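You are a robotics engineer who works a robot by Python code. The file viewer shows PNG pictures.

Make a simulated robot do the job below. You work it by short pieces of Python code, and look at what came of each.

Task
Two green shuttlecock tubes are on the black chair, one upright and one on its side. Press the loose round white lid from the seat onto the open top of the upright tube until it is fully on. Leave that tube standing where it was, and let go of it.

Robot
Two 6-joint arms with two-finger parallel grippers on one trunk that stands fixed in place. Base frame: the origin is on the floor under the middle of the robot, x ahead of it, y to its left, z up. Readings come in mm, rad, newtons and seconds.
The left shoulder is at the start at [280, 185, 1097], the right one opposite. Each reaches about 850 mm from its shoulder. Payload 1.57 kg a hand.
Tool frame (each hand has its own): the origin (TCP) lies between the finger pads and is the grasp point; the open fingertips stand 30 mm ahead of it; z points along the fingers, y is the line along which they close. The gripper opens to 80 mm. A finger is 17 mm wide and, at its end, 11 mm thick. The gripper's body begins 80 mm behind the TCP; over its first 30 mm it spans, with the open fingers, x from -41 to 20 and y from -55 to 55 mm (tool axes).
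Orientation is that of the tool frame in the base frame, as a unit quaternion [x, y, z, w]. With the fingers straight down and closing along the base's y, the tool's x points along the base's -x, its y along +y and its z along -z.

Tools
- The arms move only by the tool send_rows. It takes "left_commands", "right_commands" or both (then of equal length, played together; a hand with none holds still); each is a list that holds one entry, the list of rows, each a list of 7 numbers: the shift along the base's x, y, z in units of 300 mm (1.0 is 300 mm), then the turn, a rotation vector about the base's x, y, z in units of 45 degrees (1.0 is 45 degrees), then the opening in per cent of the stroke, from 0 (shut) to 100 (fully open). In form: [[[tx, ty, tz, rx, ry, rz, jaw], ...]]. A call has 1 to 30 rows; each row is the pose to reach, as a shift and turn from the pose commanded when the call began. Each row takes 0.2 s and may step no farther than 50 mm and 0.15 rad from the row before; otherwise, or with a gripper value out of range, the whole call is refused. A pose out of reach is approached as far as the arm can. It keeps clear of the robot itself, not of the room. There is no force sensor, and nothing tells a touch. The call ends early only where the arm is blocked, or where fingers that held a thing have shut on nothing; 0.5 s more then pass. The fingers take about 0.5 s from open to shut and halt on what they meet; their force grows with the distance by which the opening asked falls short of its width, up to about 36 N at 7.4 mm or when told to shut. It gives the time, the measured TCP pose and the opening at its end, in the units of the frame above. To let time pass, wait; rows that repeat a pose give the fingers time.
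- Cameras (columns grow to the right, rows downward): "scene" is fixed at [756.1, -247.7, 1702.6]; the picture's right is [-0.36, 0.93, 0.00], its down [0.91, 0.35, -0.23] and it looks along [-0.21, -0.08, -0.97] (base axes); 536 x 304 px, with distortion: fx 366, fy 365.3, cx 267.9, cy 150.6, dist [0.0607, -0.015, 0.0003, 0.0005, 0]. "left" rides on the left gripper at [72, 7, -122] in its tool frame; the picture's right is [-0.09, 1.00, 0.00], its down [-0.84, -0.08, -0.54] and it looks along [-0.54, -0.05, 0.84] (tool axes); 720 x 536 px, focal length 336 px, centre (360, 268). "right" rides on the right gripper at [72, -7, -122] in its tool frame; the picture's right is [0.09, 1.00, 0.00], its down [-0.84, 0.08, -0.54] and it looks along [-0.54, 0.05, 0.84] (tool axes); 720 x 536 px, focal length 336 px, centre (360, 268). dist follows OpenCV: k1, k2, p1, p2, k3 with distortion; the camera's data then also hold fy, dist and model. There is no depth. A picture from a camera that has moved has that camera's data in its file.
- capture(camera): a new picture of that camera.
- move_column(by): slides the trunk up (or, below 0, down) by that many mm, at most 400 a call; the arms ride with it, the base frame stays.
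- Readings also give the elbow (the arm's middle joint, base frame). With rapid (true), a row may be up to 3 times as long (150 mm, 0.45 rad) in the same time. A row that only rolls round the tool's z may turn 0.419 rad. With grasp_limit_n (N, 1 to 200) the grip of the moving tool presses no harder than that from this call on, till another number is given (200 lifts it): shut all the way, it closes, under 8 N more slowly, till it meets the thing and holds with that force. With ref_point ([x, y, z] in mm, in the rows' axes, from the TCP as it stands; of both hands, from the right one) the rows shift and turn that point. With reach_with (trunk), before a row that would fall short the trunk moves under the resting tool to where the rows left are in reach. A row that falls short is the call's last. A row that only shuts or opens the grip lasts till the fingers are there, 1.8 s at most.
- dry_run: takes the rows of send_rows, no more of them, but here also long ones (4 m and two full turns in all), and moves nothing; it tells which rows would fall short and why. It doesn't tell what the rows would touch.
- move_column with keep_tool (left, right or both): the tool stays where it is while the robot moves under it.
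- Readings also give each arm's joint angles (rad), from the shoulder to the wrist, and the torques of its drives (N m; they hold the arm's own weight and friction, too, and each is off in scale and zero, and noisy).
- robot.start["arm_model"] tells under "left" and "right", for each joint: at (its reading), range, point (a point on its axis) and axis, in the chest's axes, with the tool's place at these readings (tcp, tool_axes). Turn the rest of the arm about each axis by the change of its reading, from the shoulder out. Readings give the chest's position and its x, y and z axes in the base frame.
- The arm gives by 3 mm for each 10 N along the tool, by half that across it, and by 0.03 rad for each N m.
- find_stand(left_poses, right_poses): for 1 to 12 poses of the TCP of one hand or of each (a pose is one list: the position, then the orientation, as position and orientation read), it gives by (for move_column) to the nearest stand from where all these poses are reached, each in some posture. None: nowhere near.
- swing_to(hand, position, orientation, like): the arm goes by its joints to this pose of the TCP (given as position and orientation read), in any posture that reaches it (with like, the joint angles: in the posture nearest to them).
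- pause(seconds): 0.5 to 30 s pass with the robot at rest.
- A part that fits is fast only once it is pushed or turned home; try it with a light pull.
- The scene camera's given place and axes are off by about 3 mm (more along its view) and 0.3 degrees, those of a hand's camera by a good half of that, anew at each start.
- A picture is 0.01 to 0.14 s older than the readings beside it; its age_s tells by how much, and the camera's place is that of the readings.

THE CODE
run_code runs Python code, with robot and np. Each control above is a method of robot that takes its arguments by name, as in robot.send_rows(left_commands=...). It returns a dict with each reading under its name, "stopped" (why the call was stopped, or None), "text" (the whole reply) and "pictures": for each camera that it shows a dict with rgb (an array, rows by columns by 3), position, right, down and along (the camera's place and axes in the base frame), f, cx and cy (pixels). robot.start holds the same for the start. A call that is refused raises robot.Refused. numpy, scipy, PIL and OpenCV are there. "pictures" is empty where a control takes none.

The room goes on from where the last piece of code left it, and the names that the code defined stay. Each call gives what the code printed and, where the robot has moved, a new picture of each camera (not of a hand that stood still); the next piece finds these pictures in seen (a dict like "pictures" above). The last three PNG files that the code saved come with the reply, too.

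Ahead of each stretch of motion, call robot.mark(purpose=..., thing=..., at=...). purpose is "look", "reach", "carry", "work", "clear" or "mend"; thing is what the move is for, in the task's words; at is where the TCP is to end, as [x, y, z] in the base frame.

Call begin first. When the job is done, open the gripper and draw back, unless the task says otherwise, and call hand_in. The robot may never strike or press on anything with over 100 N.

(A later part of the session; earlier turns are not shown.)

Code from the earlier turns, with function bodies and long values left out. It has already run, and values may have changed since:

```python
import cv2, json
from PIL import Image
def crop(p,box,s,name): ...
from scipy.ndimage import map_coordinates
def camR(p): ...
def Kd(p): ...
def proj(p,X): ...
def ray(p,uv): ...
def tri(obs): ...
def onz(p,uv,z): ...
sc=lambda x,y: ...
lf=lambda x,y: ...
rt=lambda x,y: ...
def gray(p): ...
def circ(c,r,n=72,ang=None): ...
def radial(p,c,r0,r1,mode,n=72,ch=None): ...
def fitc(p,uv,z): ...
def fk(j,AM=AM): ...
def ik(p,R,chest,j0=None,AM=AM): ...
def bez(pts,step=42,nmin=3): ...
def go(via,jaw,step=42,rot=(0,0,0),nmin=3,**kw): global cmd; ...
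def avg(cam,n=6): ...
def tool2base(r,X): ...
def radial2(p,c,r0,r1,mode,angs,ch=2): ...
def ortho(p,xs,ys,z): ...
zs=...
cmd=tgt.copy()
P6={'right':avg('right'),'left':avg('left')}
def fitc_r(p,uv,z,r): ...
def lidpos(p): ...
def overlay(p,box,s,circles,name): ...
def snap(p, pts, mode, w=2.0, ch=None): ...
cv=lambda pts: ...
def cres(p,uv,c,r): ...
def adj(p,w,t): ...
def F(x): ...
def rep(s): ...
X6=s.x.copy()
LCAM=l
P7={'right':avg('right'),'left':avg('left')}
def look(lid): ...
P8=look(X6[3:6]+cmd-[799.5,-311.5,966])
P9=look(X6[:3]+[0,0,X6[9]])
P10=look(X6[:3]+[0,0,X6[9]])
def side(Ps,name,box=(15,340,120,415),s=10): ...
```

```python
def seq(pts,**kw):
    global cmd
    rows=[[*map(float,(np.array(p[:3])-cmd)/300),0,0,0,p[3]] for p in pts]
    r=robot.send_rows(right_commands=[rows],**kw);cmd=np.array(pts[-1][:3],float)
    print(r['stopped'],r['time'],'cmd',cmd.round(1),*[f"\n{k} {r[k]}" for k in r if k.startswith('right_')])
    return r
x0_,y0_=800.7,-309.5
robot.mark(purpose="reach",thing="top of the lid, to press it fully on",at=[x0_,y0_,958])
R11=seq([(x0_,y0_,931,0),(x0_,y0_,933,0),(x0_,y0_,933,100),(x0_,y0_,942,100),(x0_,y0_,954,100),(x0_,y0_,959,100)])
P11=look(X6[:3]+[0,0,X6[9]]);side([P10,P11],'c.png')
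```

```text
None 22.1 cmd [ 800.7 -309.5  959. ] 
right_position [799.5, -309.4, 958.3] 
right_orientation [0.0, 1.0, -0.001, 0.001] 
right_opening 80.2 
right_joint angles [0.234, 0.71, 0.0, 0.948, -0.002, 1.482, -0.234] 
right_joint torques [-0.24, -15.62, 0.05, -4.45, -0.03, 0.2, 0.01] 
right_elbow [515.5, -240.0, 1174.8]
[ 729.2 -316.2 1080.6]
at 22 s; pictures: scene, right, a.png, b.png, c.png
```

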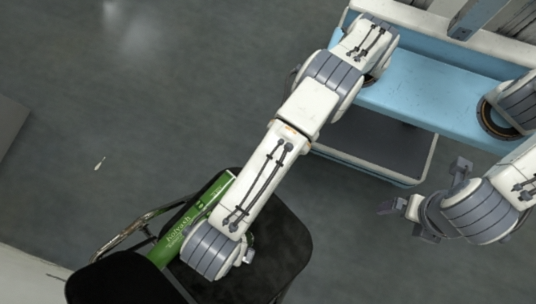

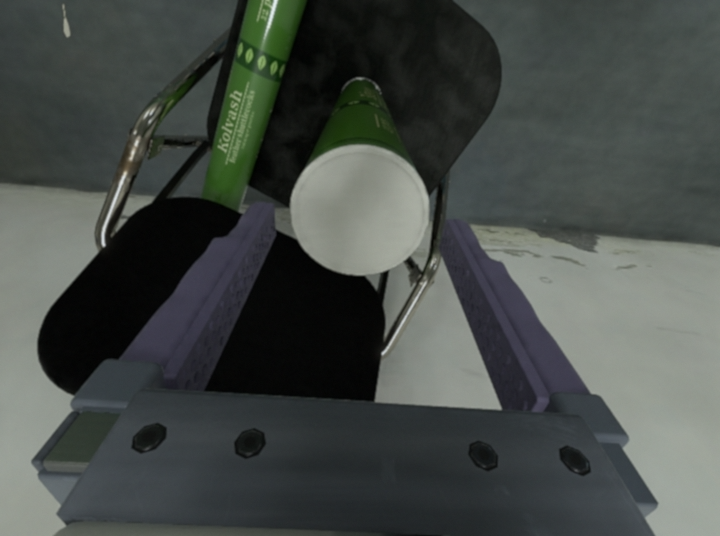

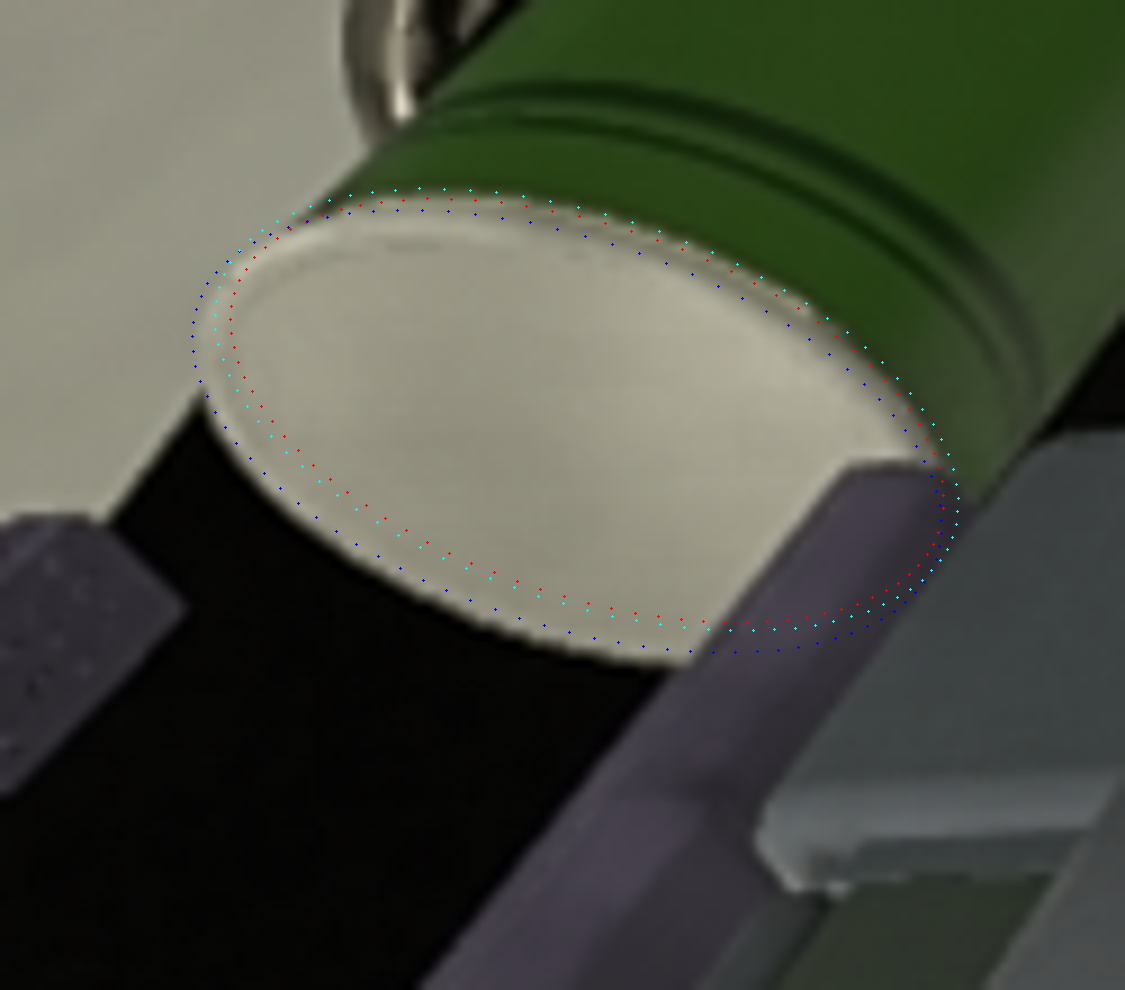

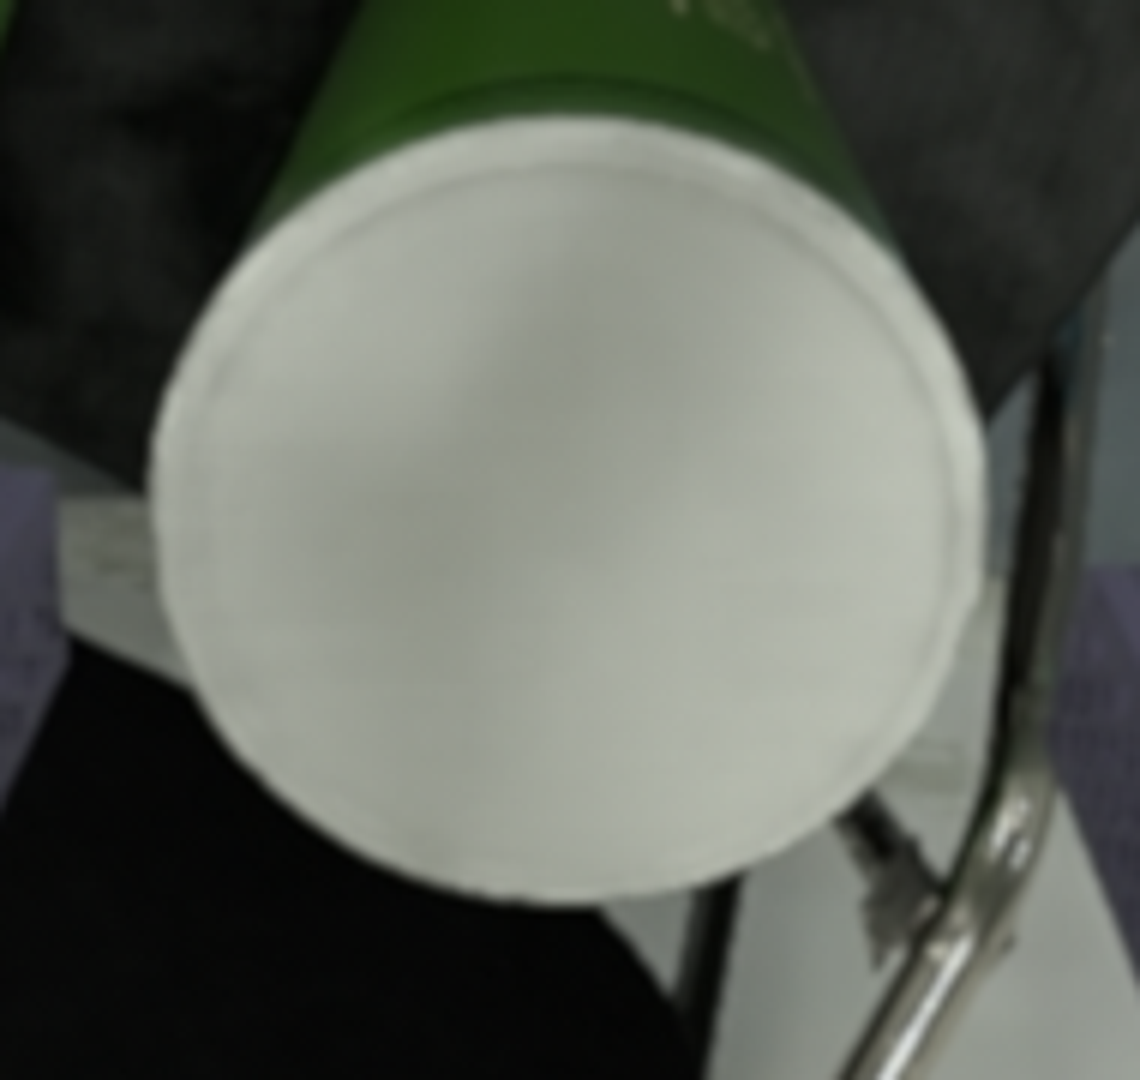

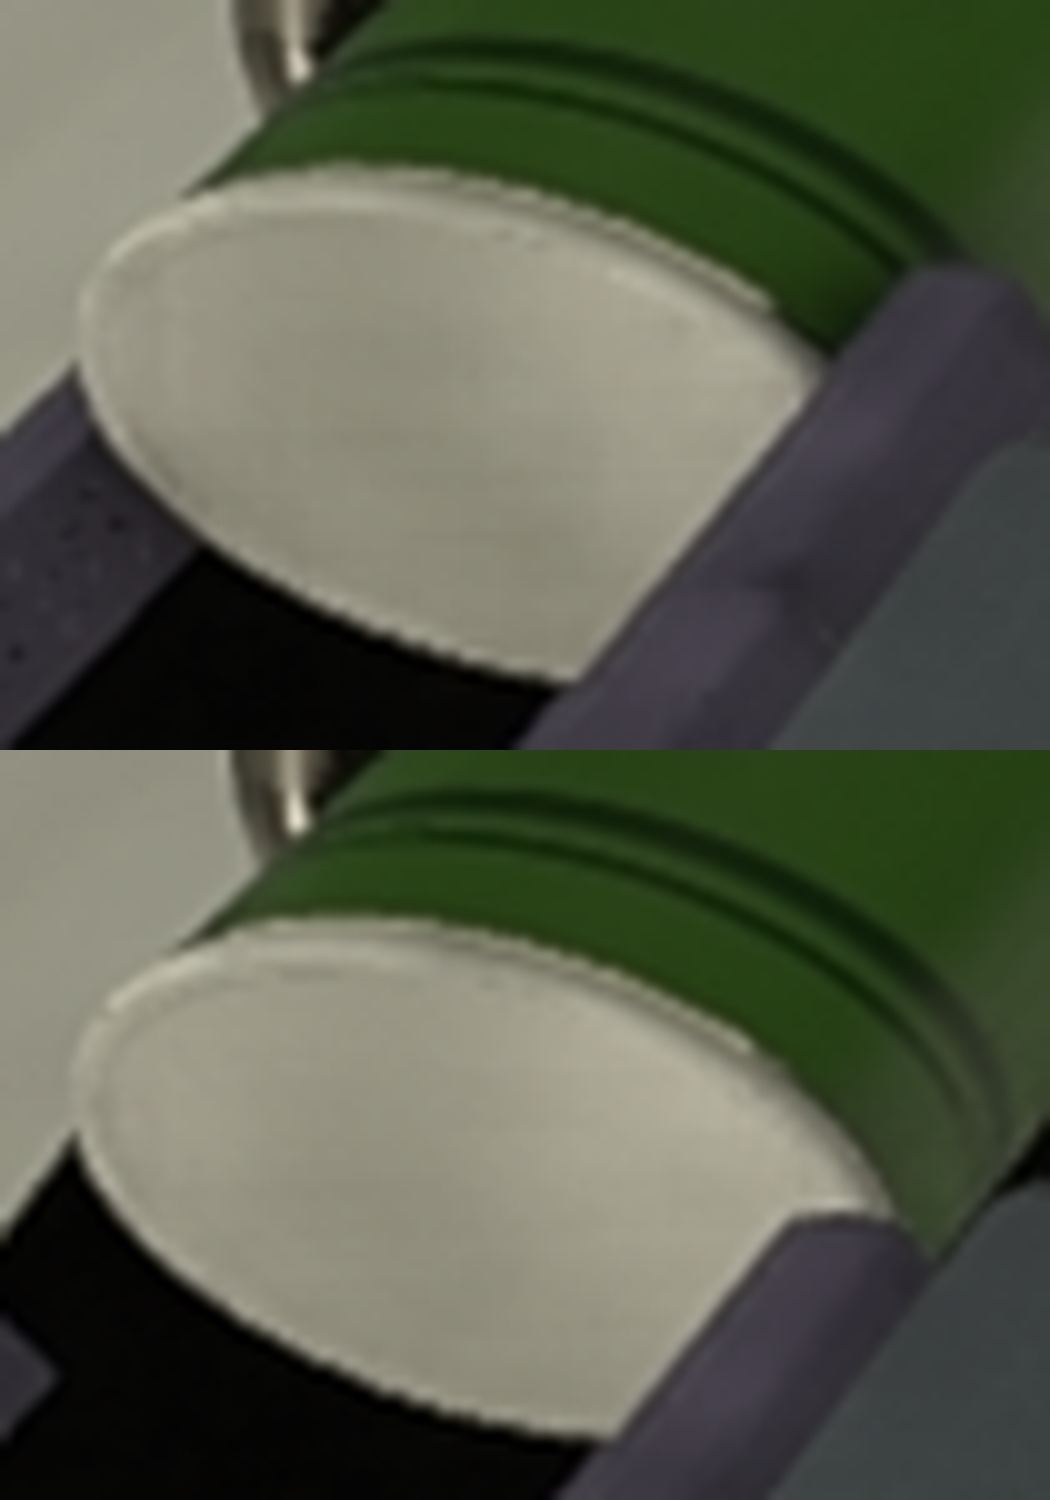

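```python
robot.mark(purpose="work",thing="lid, pressed until it is fully on",at=[x0_,y0_,950])
R12=seq([(x0_,y0_,959,45),(x0_,y0_,955,45),(x0_,y0_,951,45),(x0_,y0_,948,45),(x0_,y0_,944,45),(x0_,y0_,940,45),(x0_,y0_,937,45),(x0_,y0_,936,45)])
P12=look(X6[:3]+[0,0,X6[9]]);side([P11,P12],'c.png')
```

```text
None 25.9 cmd [ 800.7 -309.5  936. ] 
right_position [799.2, -308.6, 949.4] 
right_orientation [0.0, 1.0, -0.001, 0.005] 
right_opening 35.8 
right_joint angles [0.234, 0.702, 0.0, 1.0, 0.0, 1.429, -0.234] 
right_joint torques [0.28, -2.37, 0.02, 2.27, 0.01, -0.2, -0.06] 
right_elbow [510.6, -240.5, 1175.3]
[ 726.1 -315.3 1069.4]
at 26 s; pictures: scene, right, a.png, b.png, c.png
```

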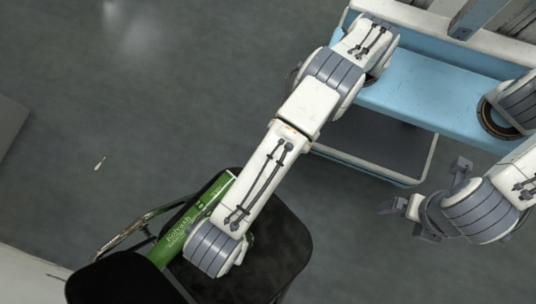

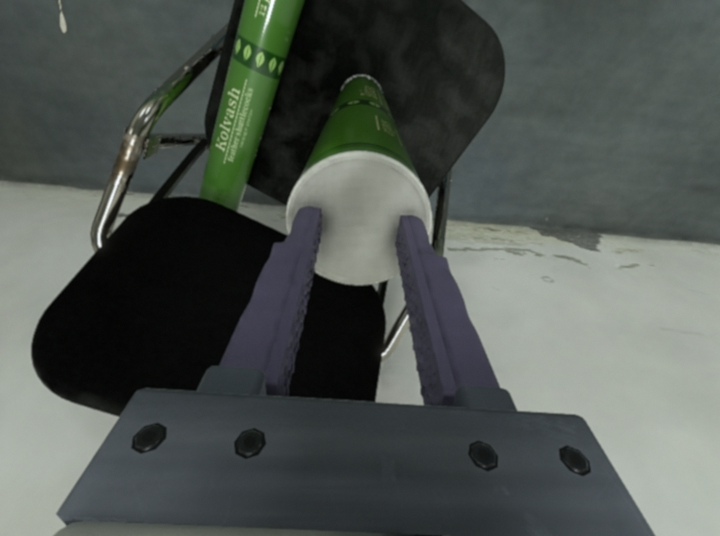

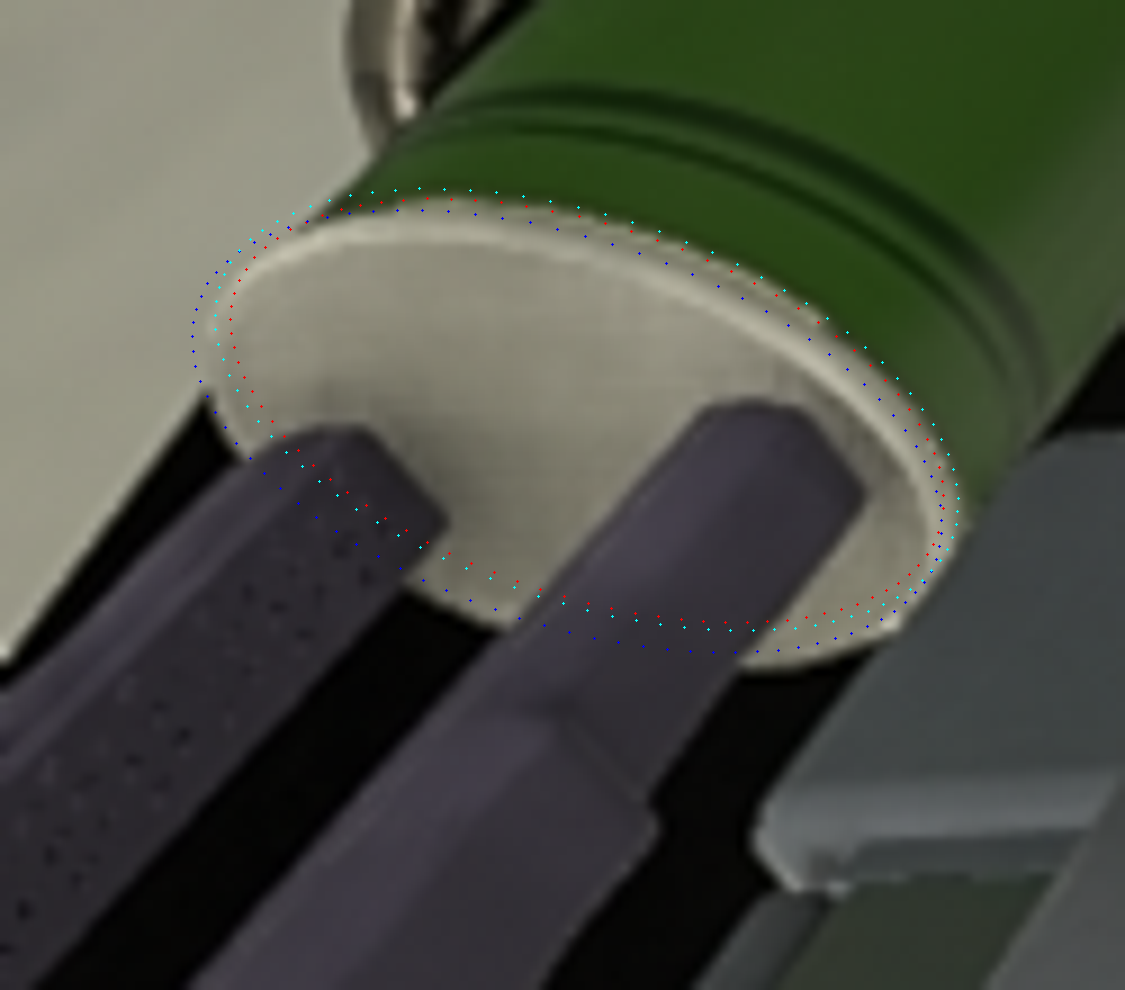

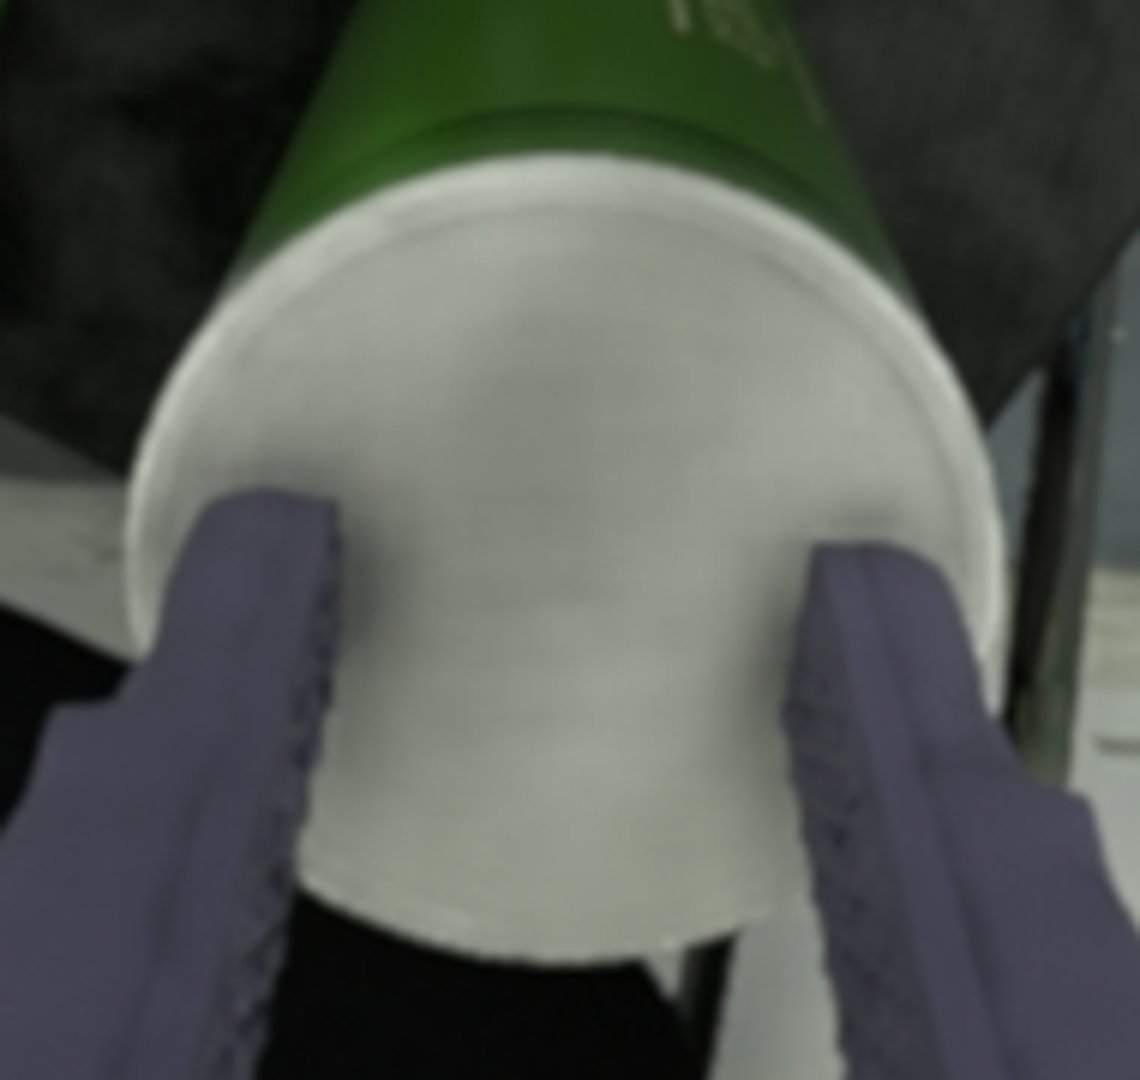

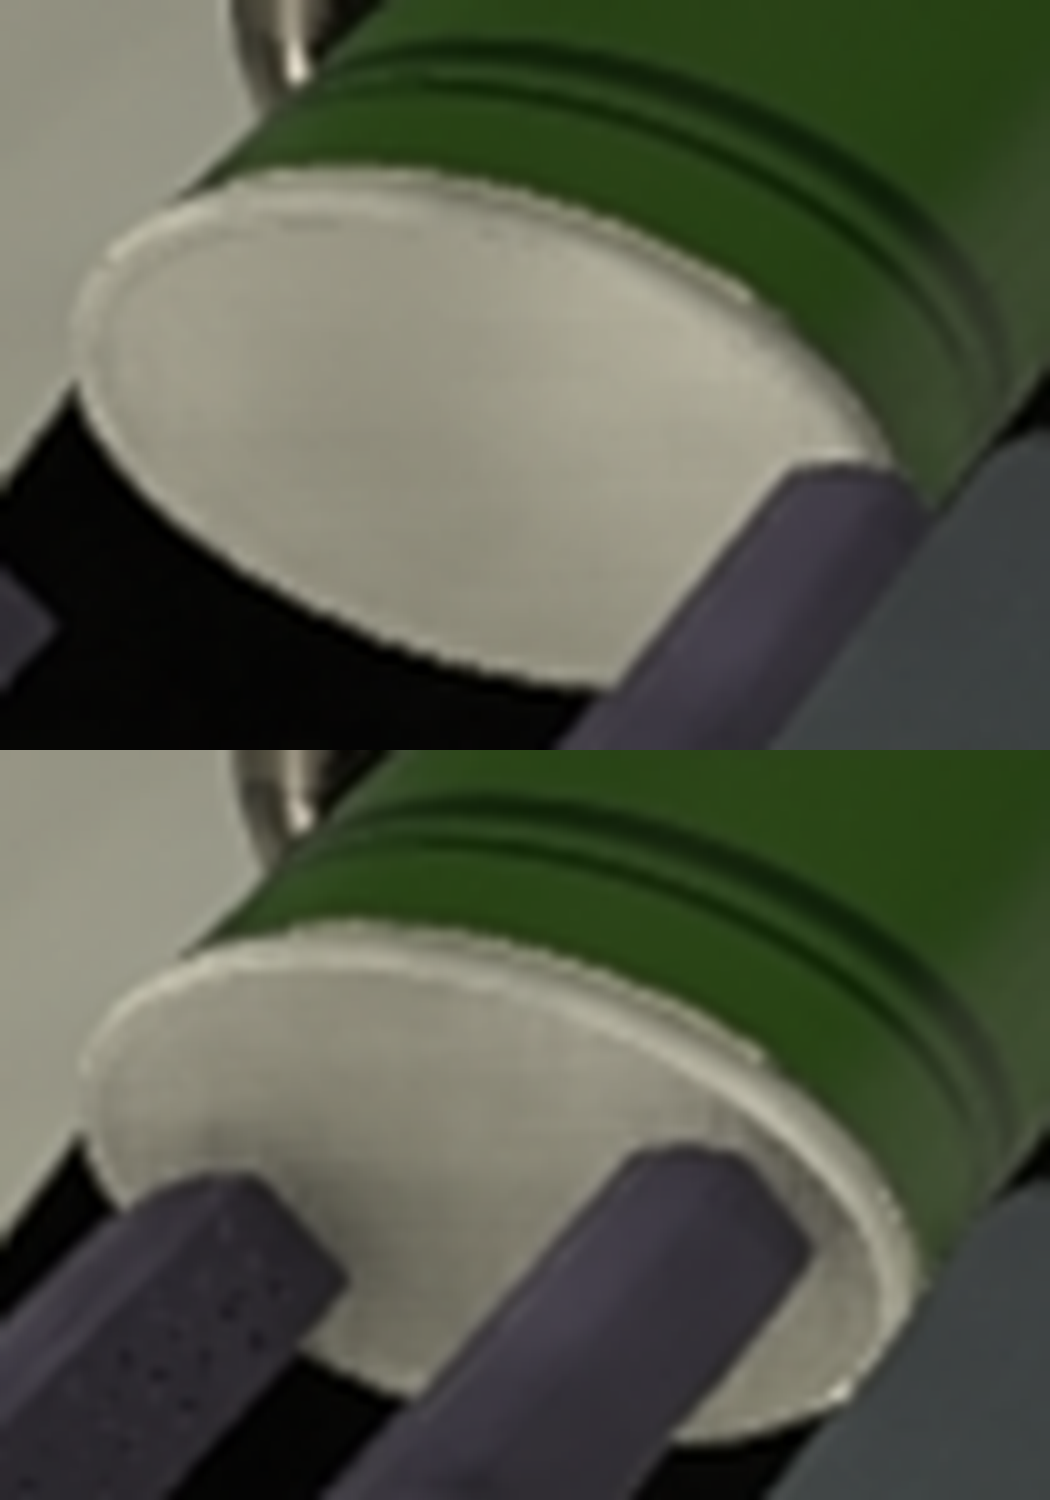

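```python
import matplotlib; matplotlib.use('Agg'); import matplotlib.pyplot as plt
zs=np.arange(-22,36,.1)
def prof(P,angs=np.arange(112,150,1.),r=35.2):
    g=P['left']['rgb'].astype(float);o=[]
    for a in np.radians(angs):
        X=X6[:3]+np.c_[0*zs+r*np.cos(a),0*zs+r*np.sin(a),zs];uv=proj(LCAM,X)
        o.append(map_coordinates(g@[.3,.59,.11],[uv[:,1],uv[:,0]],order=3,mode='nearest'))
    return np.mean(o,0)
def plotp(d):
    fig,ax=plt.subplots(2,1,figsize=(14,11))
    for k,P in d.items():
        v=prof(P);m=(zs>-11)&(zs<-6);z0=zs[m][np.argmin(v[m])];print(k,round(z0,2))
        for a in ax:a.plot(zs-z0-8.5,v,label=k)
    ax[0].legend();ax[1].set_xlim(-4,16);ax[1].set_xticks(range(-4,17));ax[0].set_xticks(range(-22,36,2));[a.grid() for a in ax];fig.tight_layout();fig.savefig('a.png',dpi=90)
plotp(dict(P6=P6,P7=P7,P8=P8,P9=P9,P11=P11,P12=P12))
```

```text
Traceback (most recent call last):
  File "code27", line 2, in <module>
    import matplotlib; matplotlib.use('Agg'); import matplotlib.pyplot as plt
    ^^^^^^^^^^^^^^^^^
ModuleNotFoundError: No module named 'matplotlib'
at 26 s; pictures: none, as the robot has not moved
```

```python
zs=np.arange(-22,36,.1)
def prof(P,angs=np.arange(112,150,1.),r=35.2):
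    g=P['left']['rgb'].astype(float)@[.3,.59,.11];o=[]
    for a in np.radians(angs):
        X=X6[:3]+np.c_[0*zs+r*np.cos(a),0*zs+r*np.sin(a),zs];uv=proj(LCAM,X)
        o.append(map_coordinates(g[300:480,:200],[uv[:,1]-300,uv[:,0]],order=3,mode='nearest'))
    return np.mean(o,0)
def plotp(d,angs=np.arange(125,160,1.)):
    im=np.full((800,1400,3),255,np.uint8);cols=[(0,0,0),(255,0,0),(0,160,0),(0,0,255),(255,140,0),(200,0,200),(0,190,190)]
    fx=lambda z:(z+16)*33
    for z in range(-16,27):
        cv2.line(im,(fx(z),0),(fx(z),780),(225,225,225));cv2.putText(im,str(z),(fx(z)-8,795),0,.4,(0,0,0))
    for i,(k,P) in enumerate(d.items()):
        v=prof(P,angs);m=(zs>-10.5)&(zs<-6);z0=zs[m][np.argmin(v[m])];print(k,round(z0,2))
        cv2.polylines(im,[np.c_[fx(zs-z0-8.5),780-v*4].astype(np.int32)],False,cols[i],1,cv2.LINE_AA);cv2.putText(im,k,(20,30+25*i),0,.7,cols[i],2)
    Image.fromarray(im).save('a.png')
plotp(dict(P6=P6,P7=P7,P8=P8,P9=P9,P11=P11,P12=P12))
```

```text
P6 -9.9
P7 -9.8
P8 -10.0
P9 -10.5
P11 -9.6
P12 -9.2
at 26 s; pictures: a.png
```

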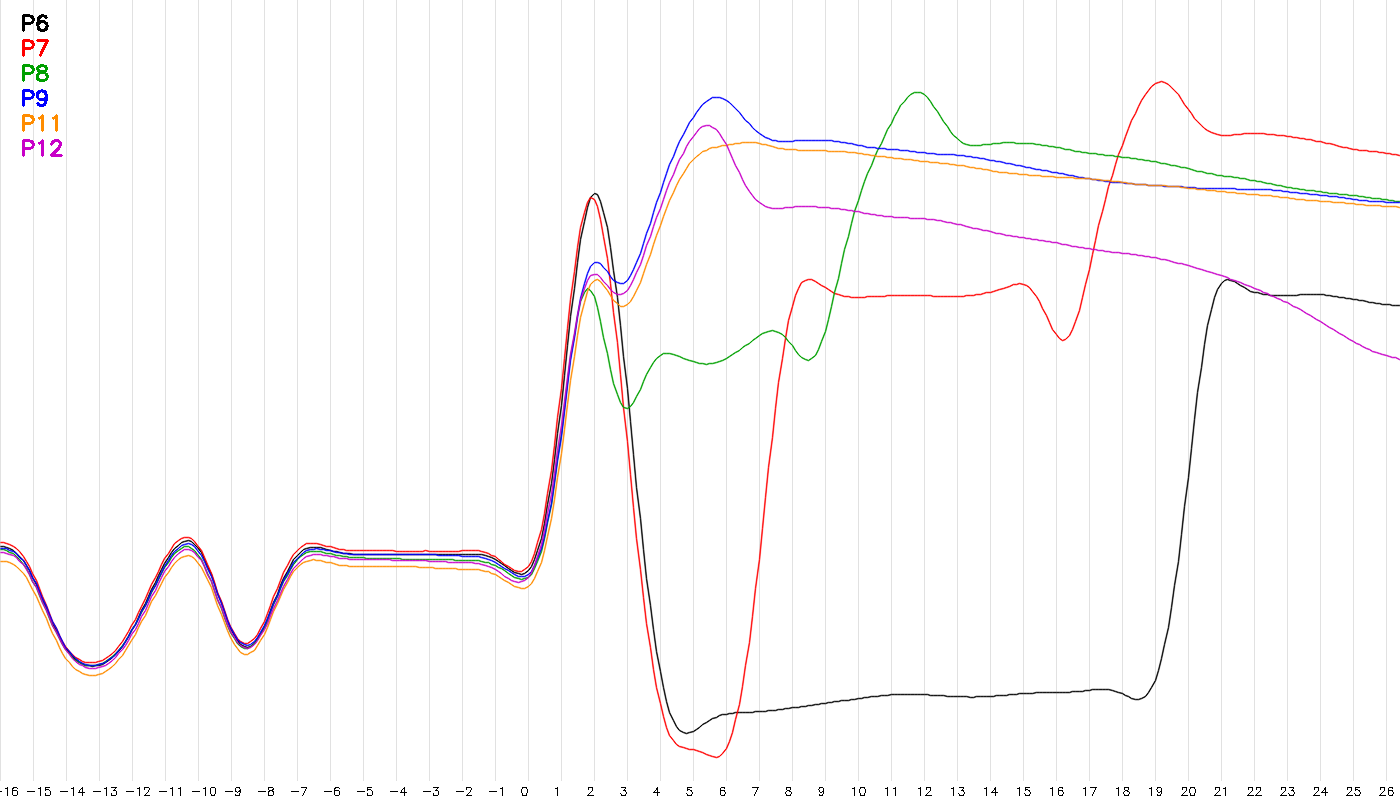

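```python
R13=seq([(x0_+.3,y0_,933,45),(x0_+.5,y0_,930.5,45)])
P13=look(X6[:3]+[0,0,X6[9]]);side([P12,P13],'c.png');plotp(dict(P7=P7,P9=P9,P12=P12,P13=P13))
```

```text
None 26.5 cmd [ 801.2 -309.5  930.5] 
right_position [801.0, -309.6, 949.3] 
right_orientation [0.0, 1.0, -0.001, 0.007] 
right_opening 35.8 
right_joint angles [0.234, 0.705, 0.0, 0.997, 0.002, 1.428, -0.234] 
right_joint torques [-0.74, 2.87, 0.0, 3.71, 0.0, -0.23, 0.07] 
right_elbow [513.4, -239.9, 1174.8]
[ 726.2 -315.1 1069.5]
P7 -9.8
P9 -10.5
P12 -9.2
P13 -9.1
at 26 s; pictures: scene, b.png, c.png, a.png
```

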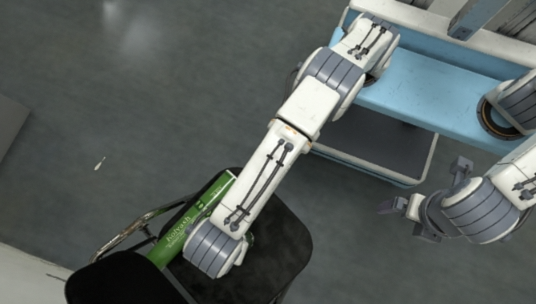

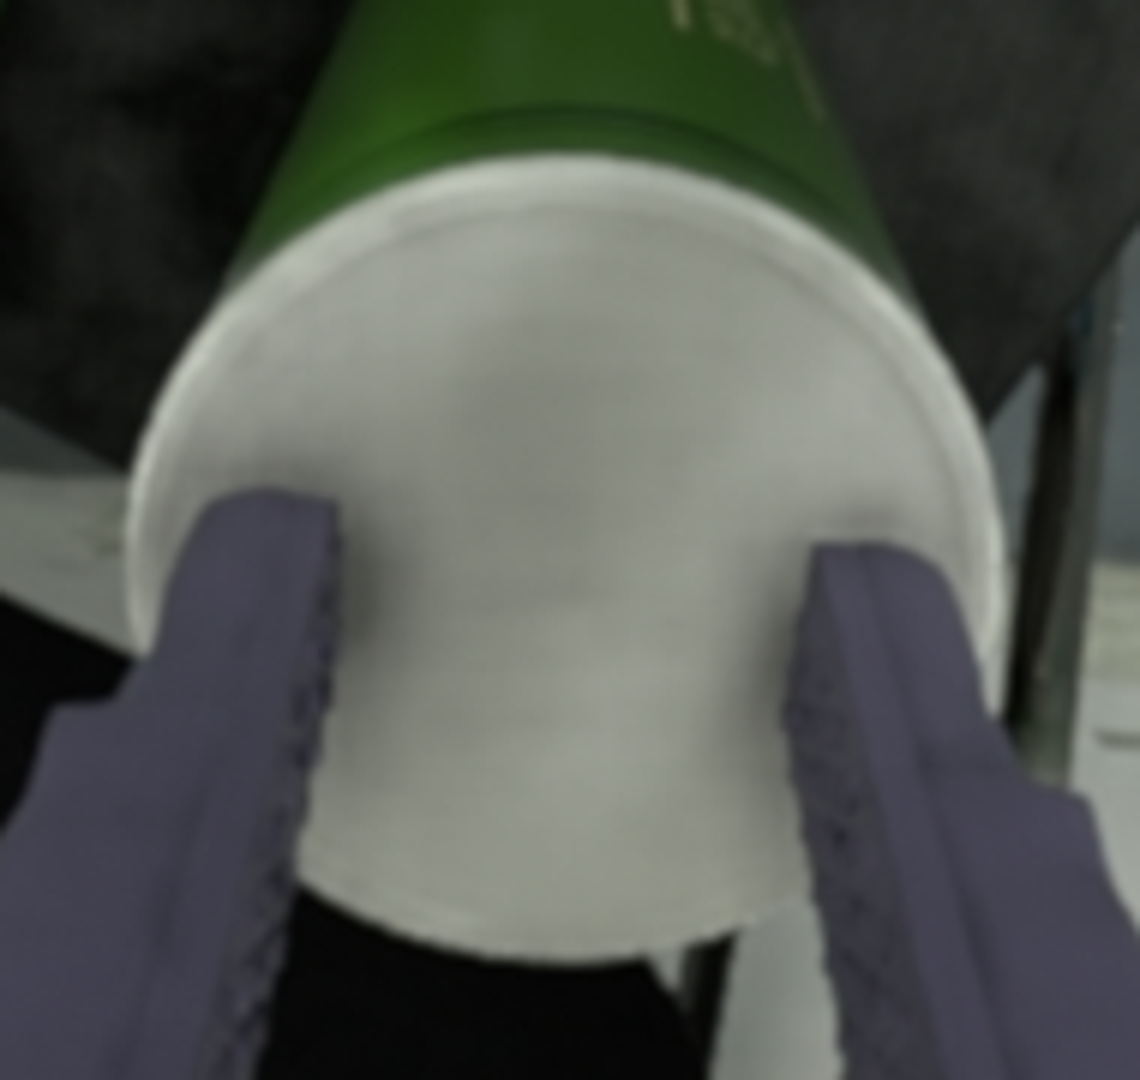

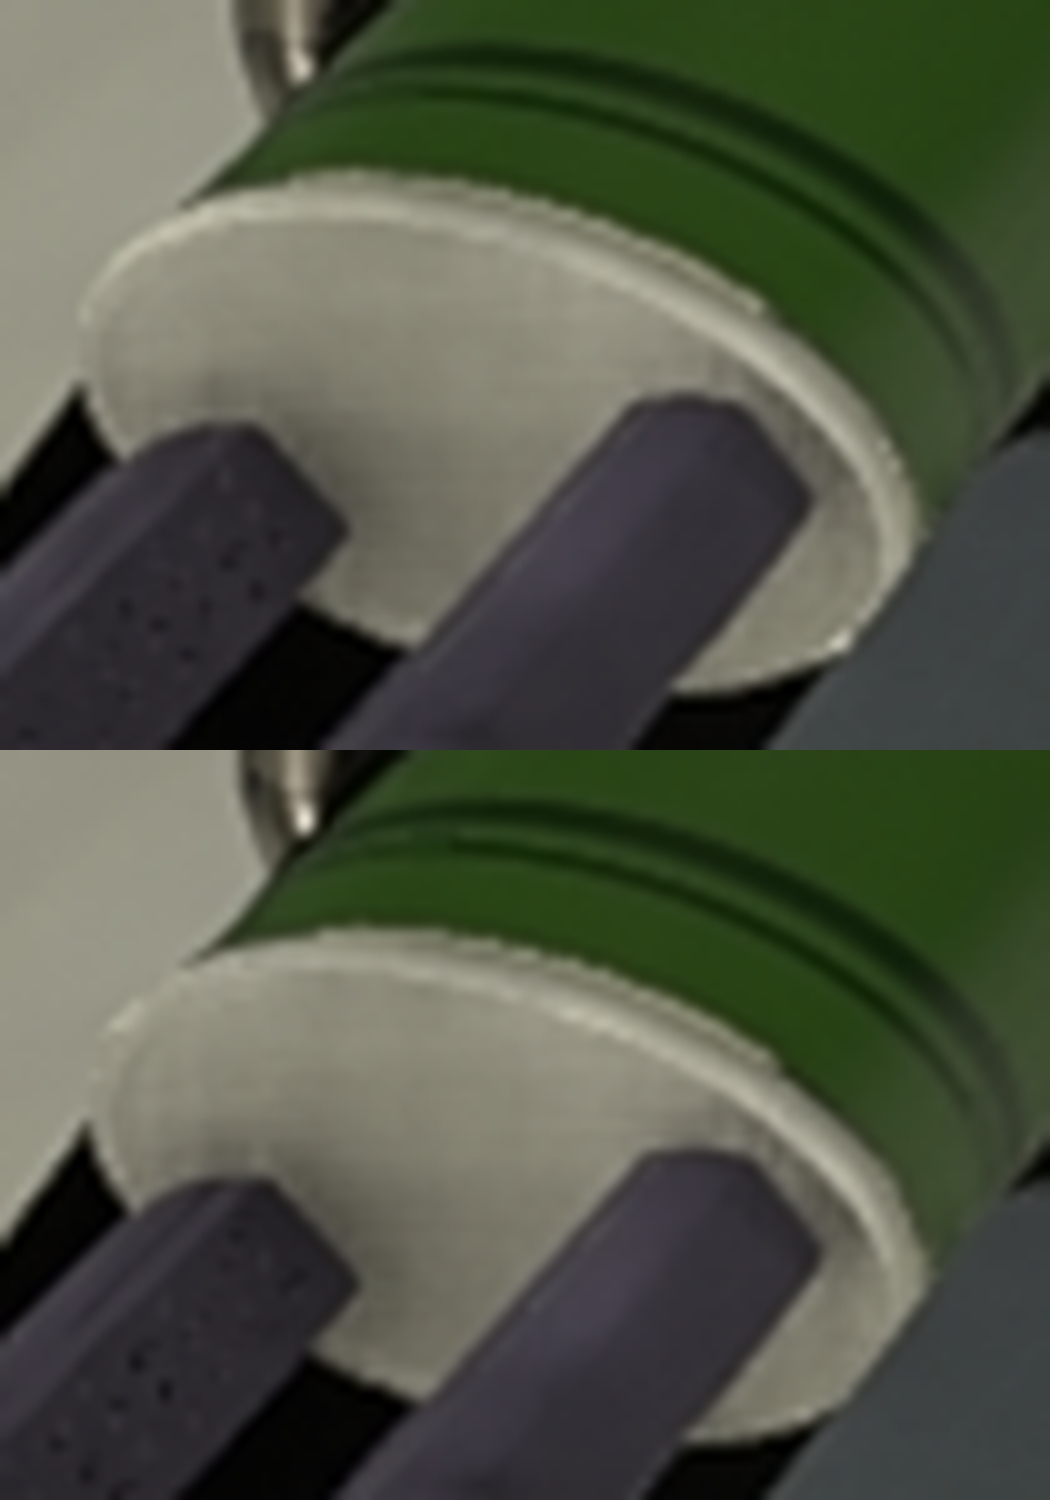

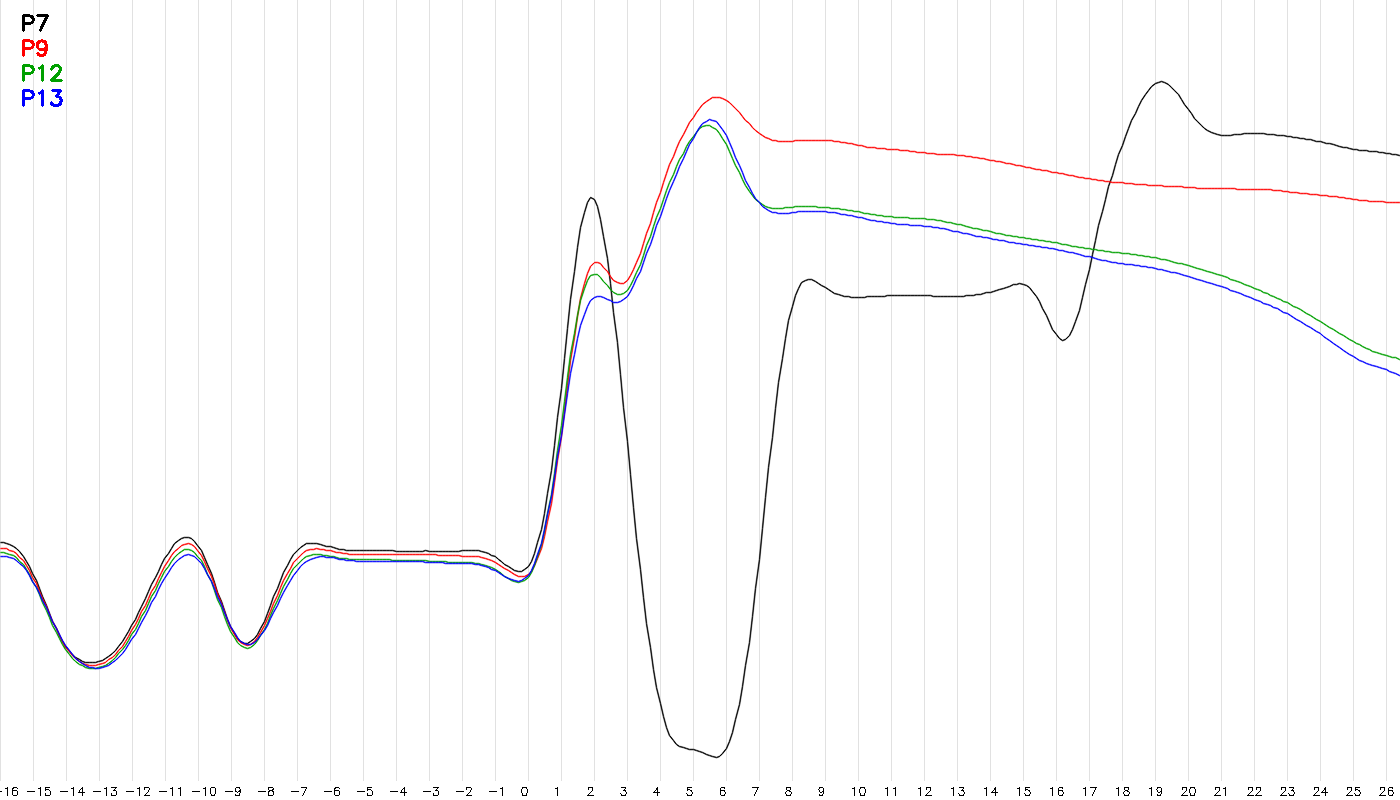

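```python
robot.mark(purpose="work",thing="lid, checked with a light pull",at=[x0_,y0_,951])
R14=seq([(x0_,y0_,938,45),(x0_,y0_,948,45),(x0_,y0_,955,45),(x0_,y0_,956,100),(x0_,y0_,956,100),(x0_,y0_,955,100),(x0_,y0_,950,100),(x0_,y0_,947,100)])
R15=seq([(x0_,y0_,947,0)],grasp_limit_n=10)
P15=look(X6[:3]+[0,0,X6[9]])
if 66<R15['right_opening']<74:
    R16=seq([(x0_,y0_,949,0),(x0_,y0_,951.5,0)])
    P16=look(X6[:3]+[0,0,X6[9]]);side([P15,P16],'c.png')
```

```text
None 28.4 cmd [ 800.7 -309.5  947. ] 
right_position [800.6, -309.2, 946.5] 
right_orientation [0.0, 1.0, 0.0, 0.0] 
right_opening 79.7 
right_joint angles [0.234, 0.716, 0.0, 0.977, -0.002, 1.45, -0.232] 
right_joint torques [-0.03, -16.21, 0.03, -4.2, 0.0, -0.01, 0.0] 
right_elbow [516.1, -239.8, 1174.3]
None 29.4 cmd [ 800.7 -309.5  947. ] 
right_position [800.8, -308.7, 946.4] 
right_orientation [0.0, 1.0, 0.0, 0.0] 
right_opening 69.9 
right_joint angles [0.232, 0.716, 0.0, 0.979, -0.002, 1.449, -0.232] 
right_joint torques [-0.11, -15.63, 0.05, -4.54, 0.01, 0.21, -0.02] 
right_elbow [516.1, -239.8, 1174.3]
[ 729.5 -314.8 1068.5]
None 30.2 cmd [ 800.7 -309.5  951.5] 
right_position [800.7, -309.3, 949.1] 
right_orientation [0.0, 1.0, 0.0, 0.0] 
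right_opening 69.9 
right_joint angles [0.234, 0.712, 0.0, 0.97, -0.002, 1.459, -0.234] 
right_joint torques [0.02, -16.92, -0.04, -4.74, 0.0, 0.2, -0.02] 
right_elbow [515.1, -241.5, 1172.4]
[ 728.9 -315.9 1072. ]
at 30 s; pictures: scene, right, a.png, b.png, c.png
```

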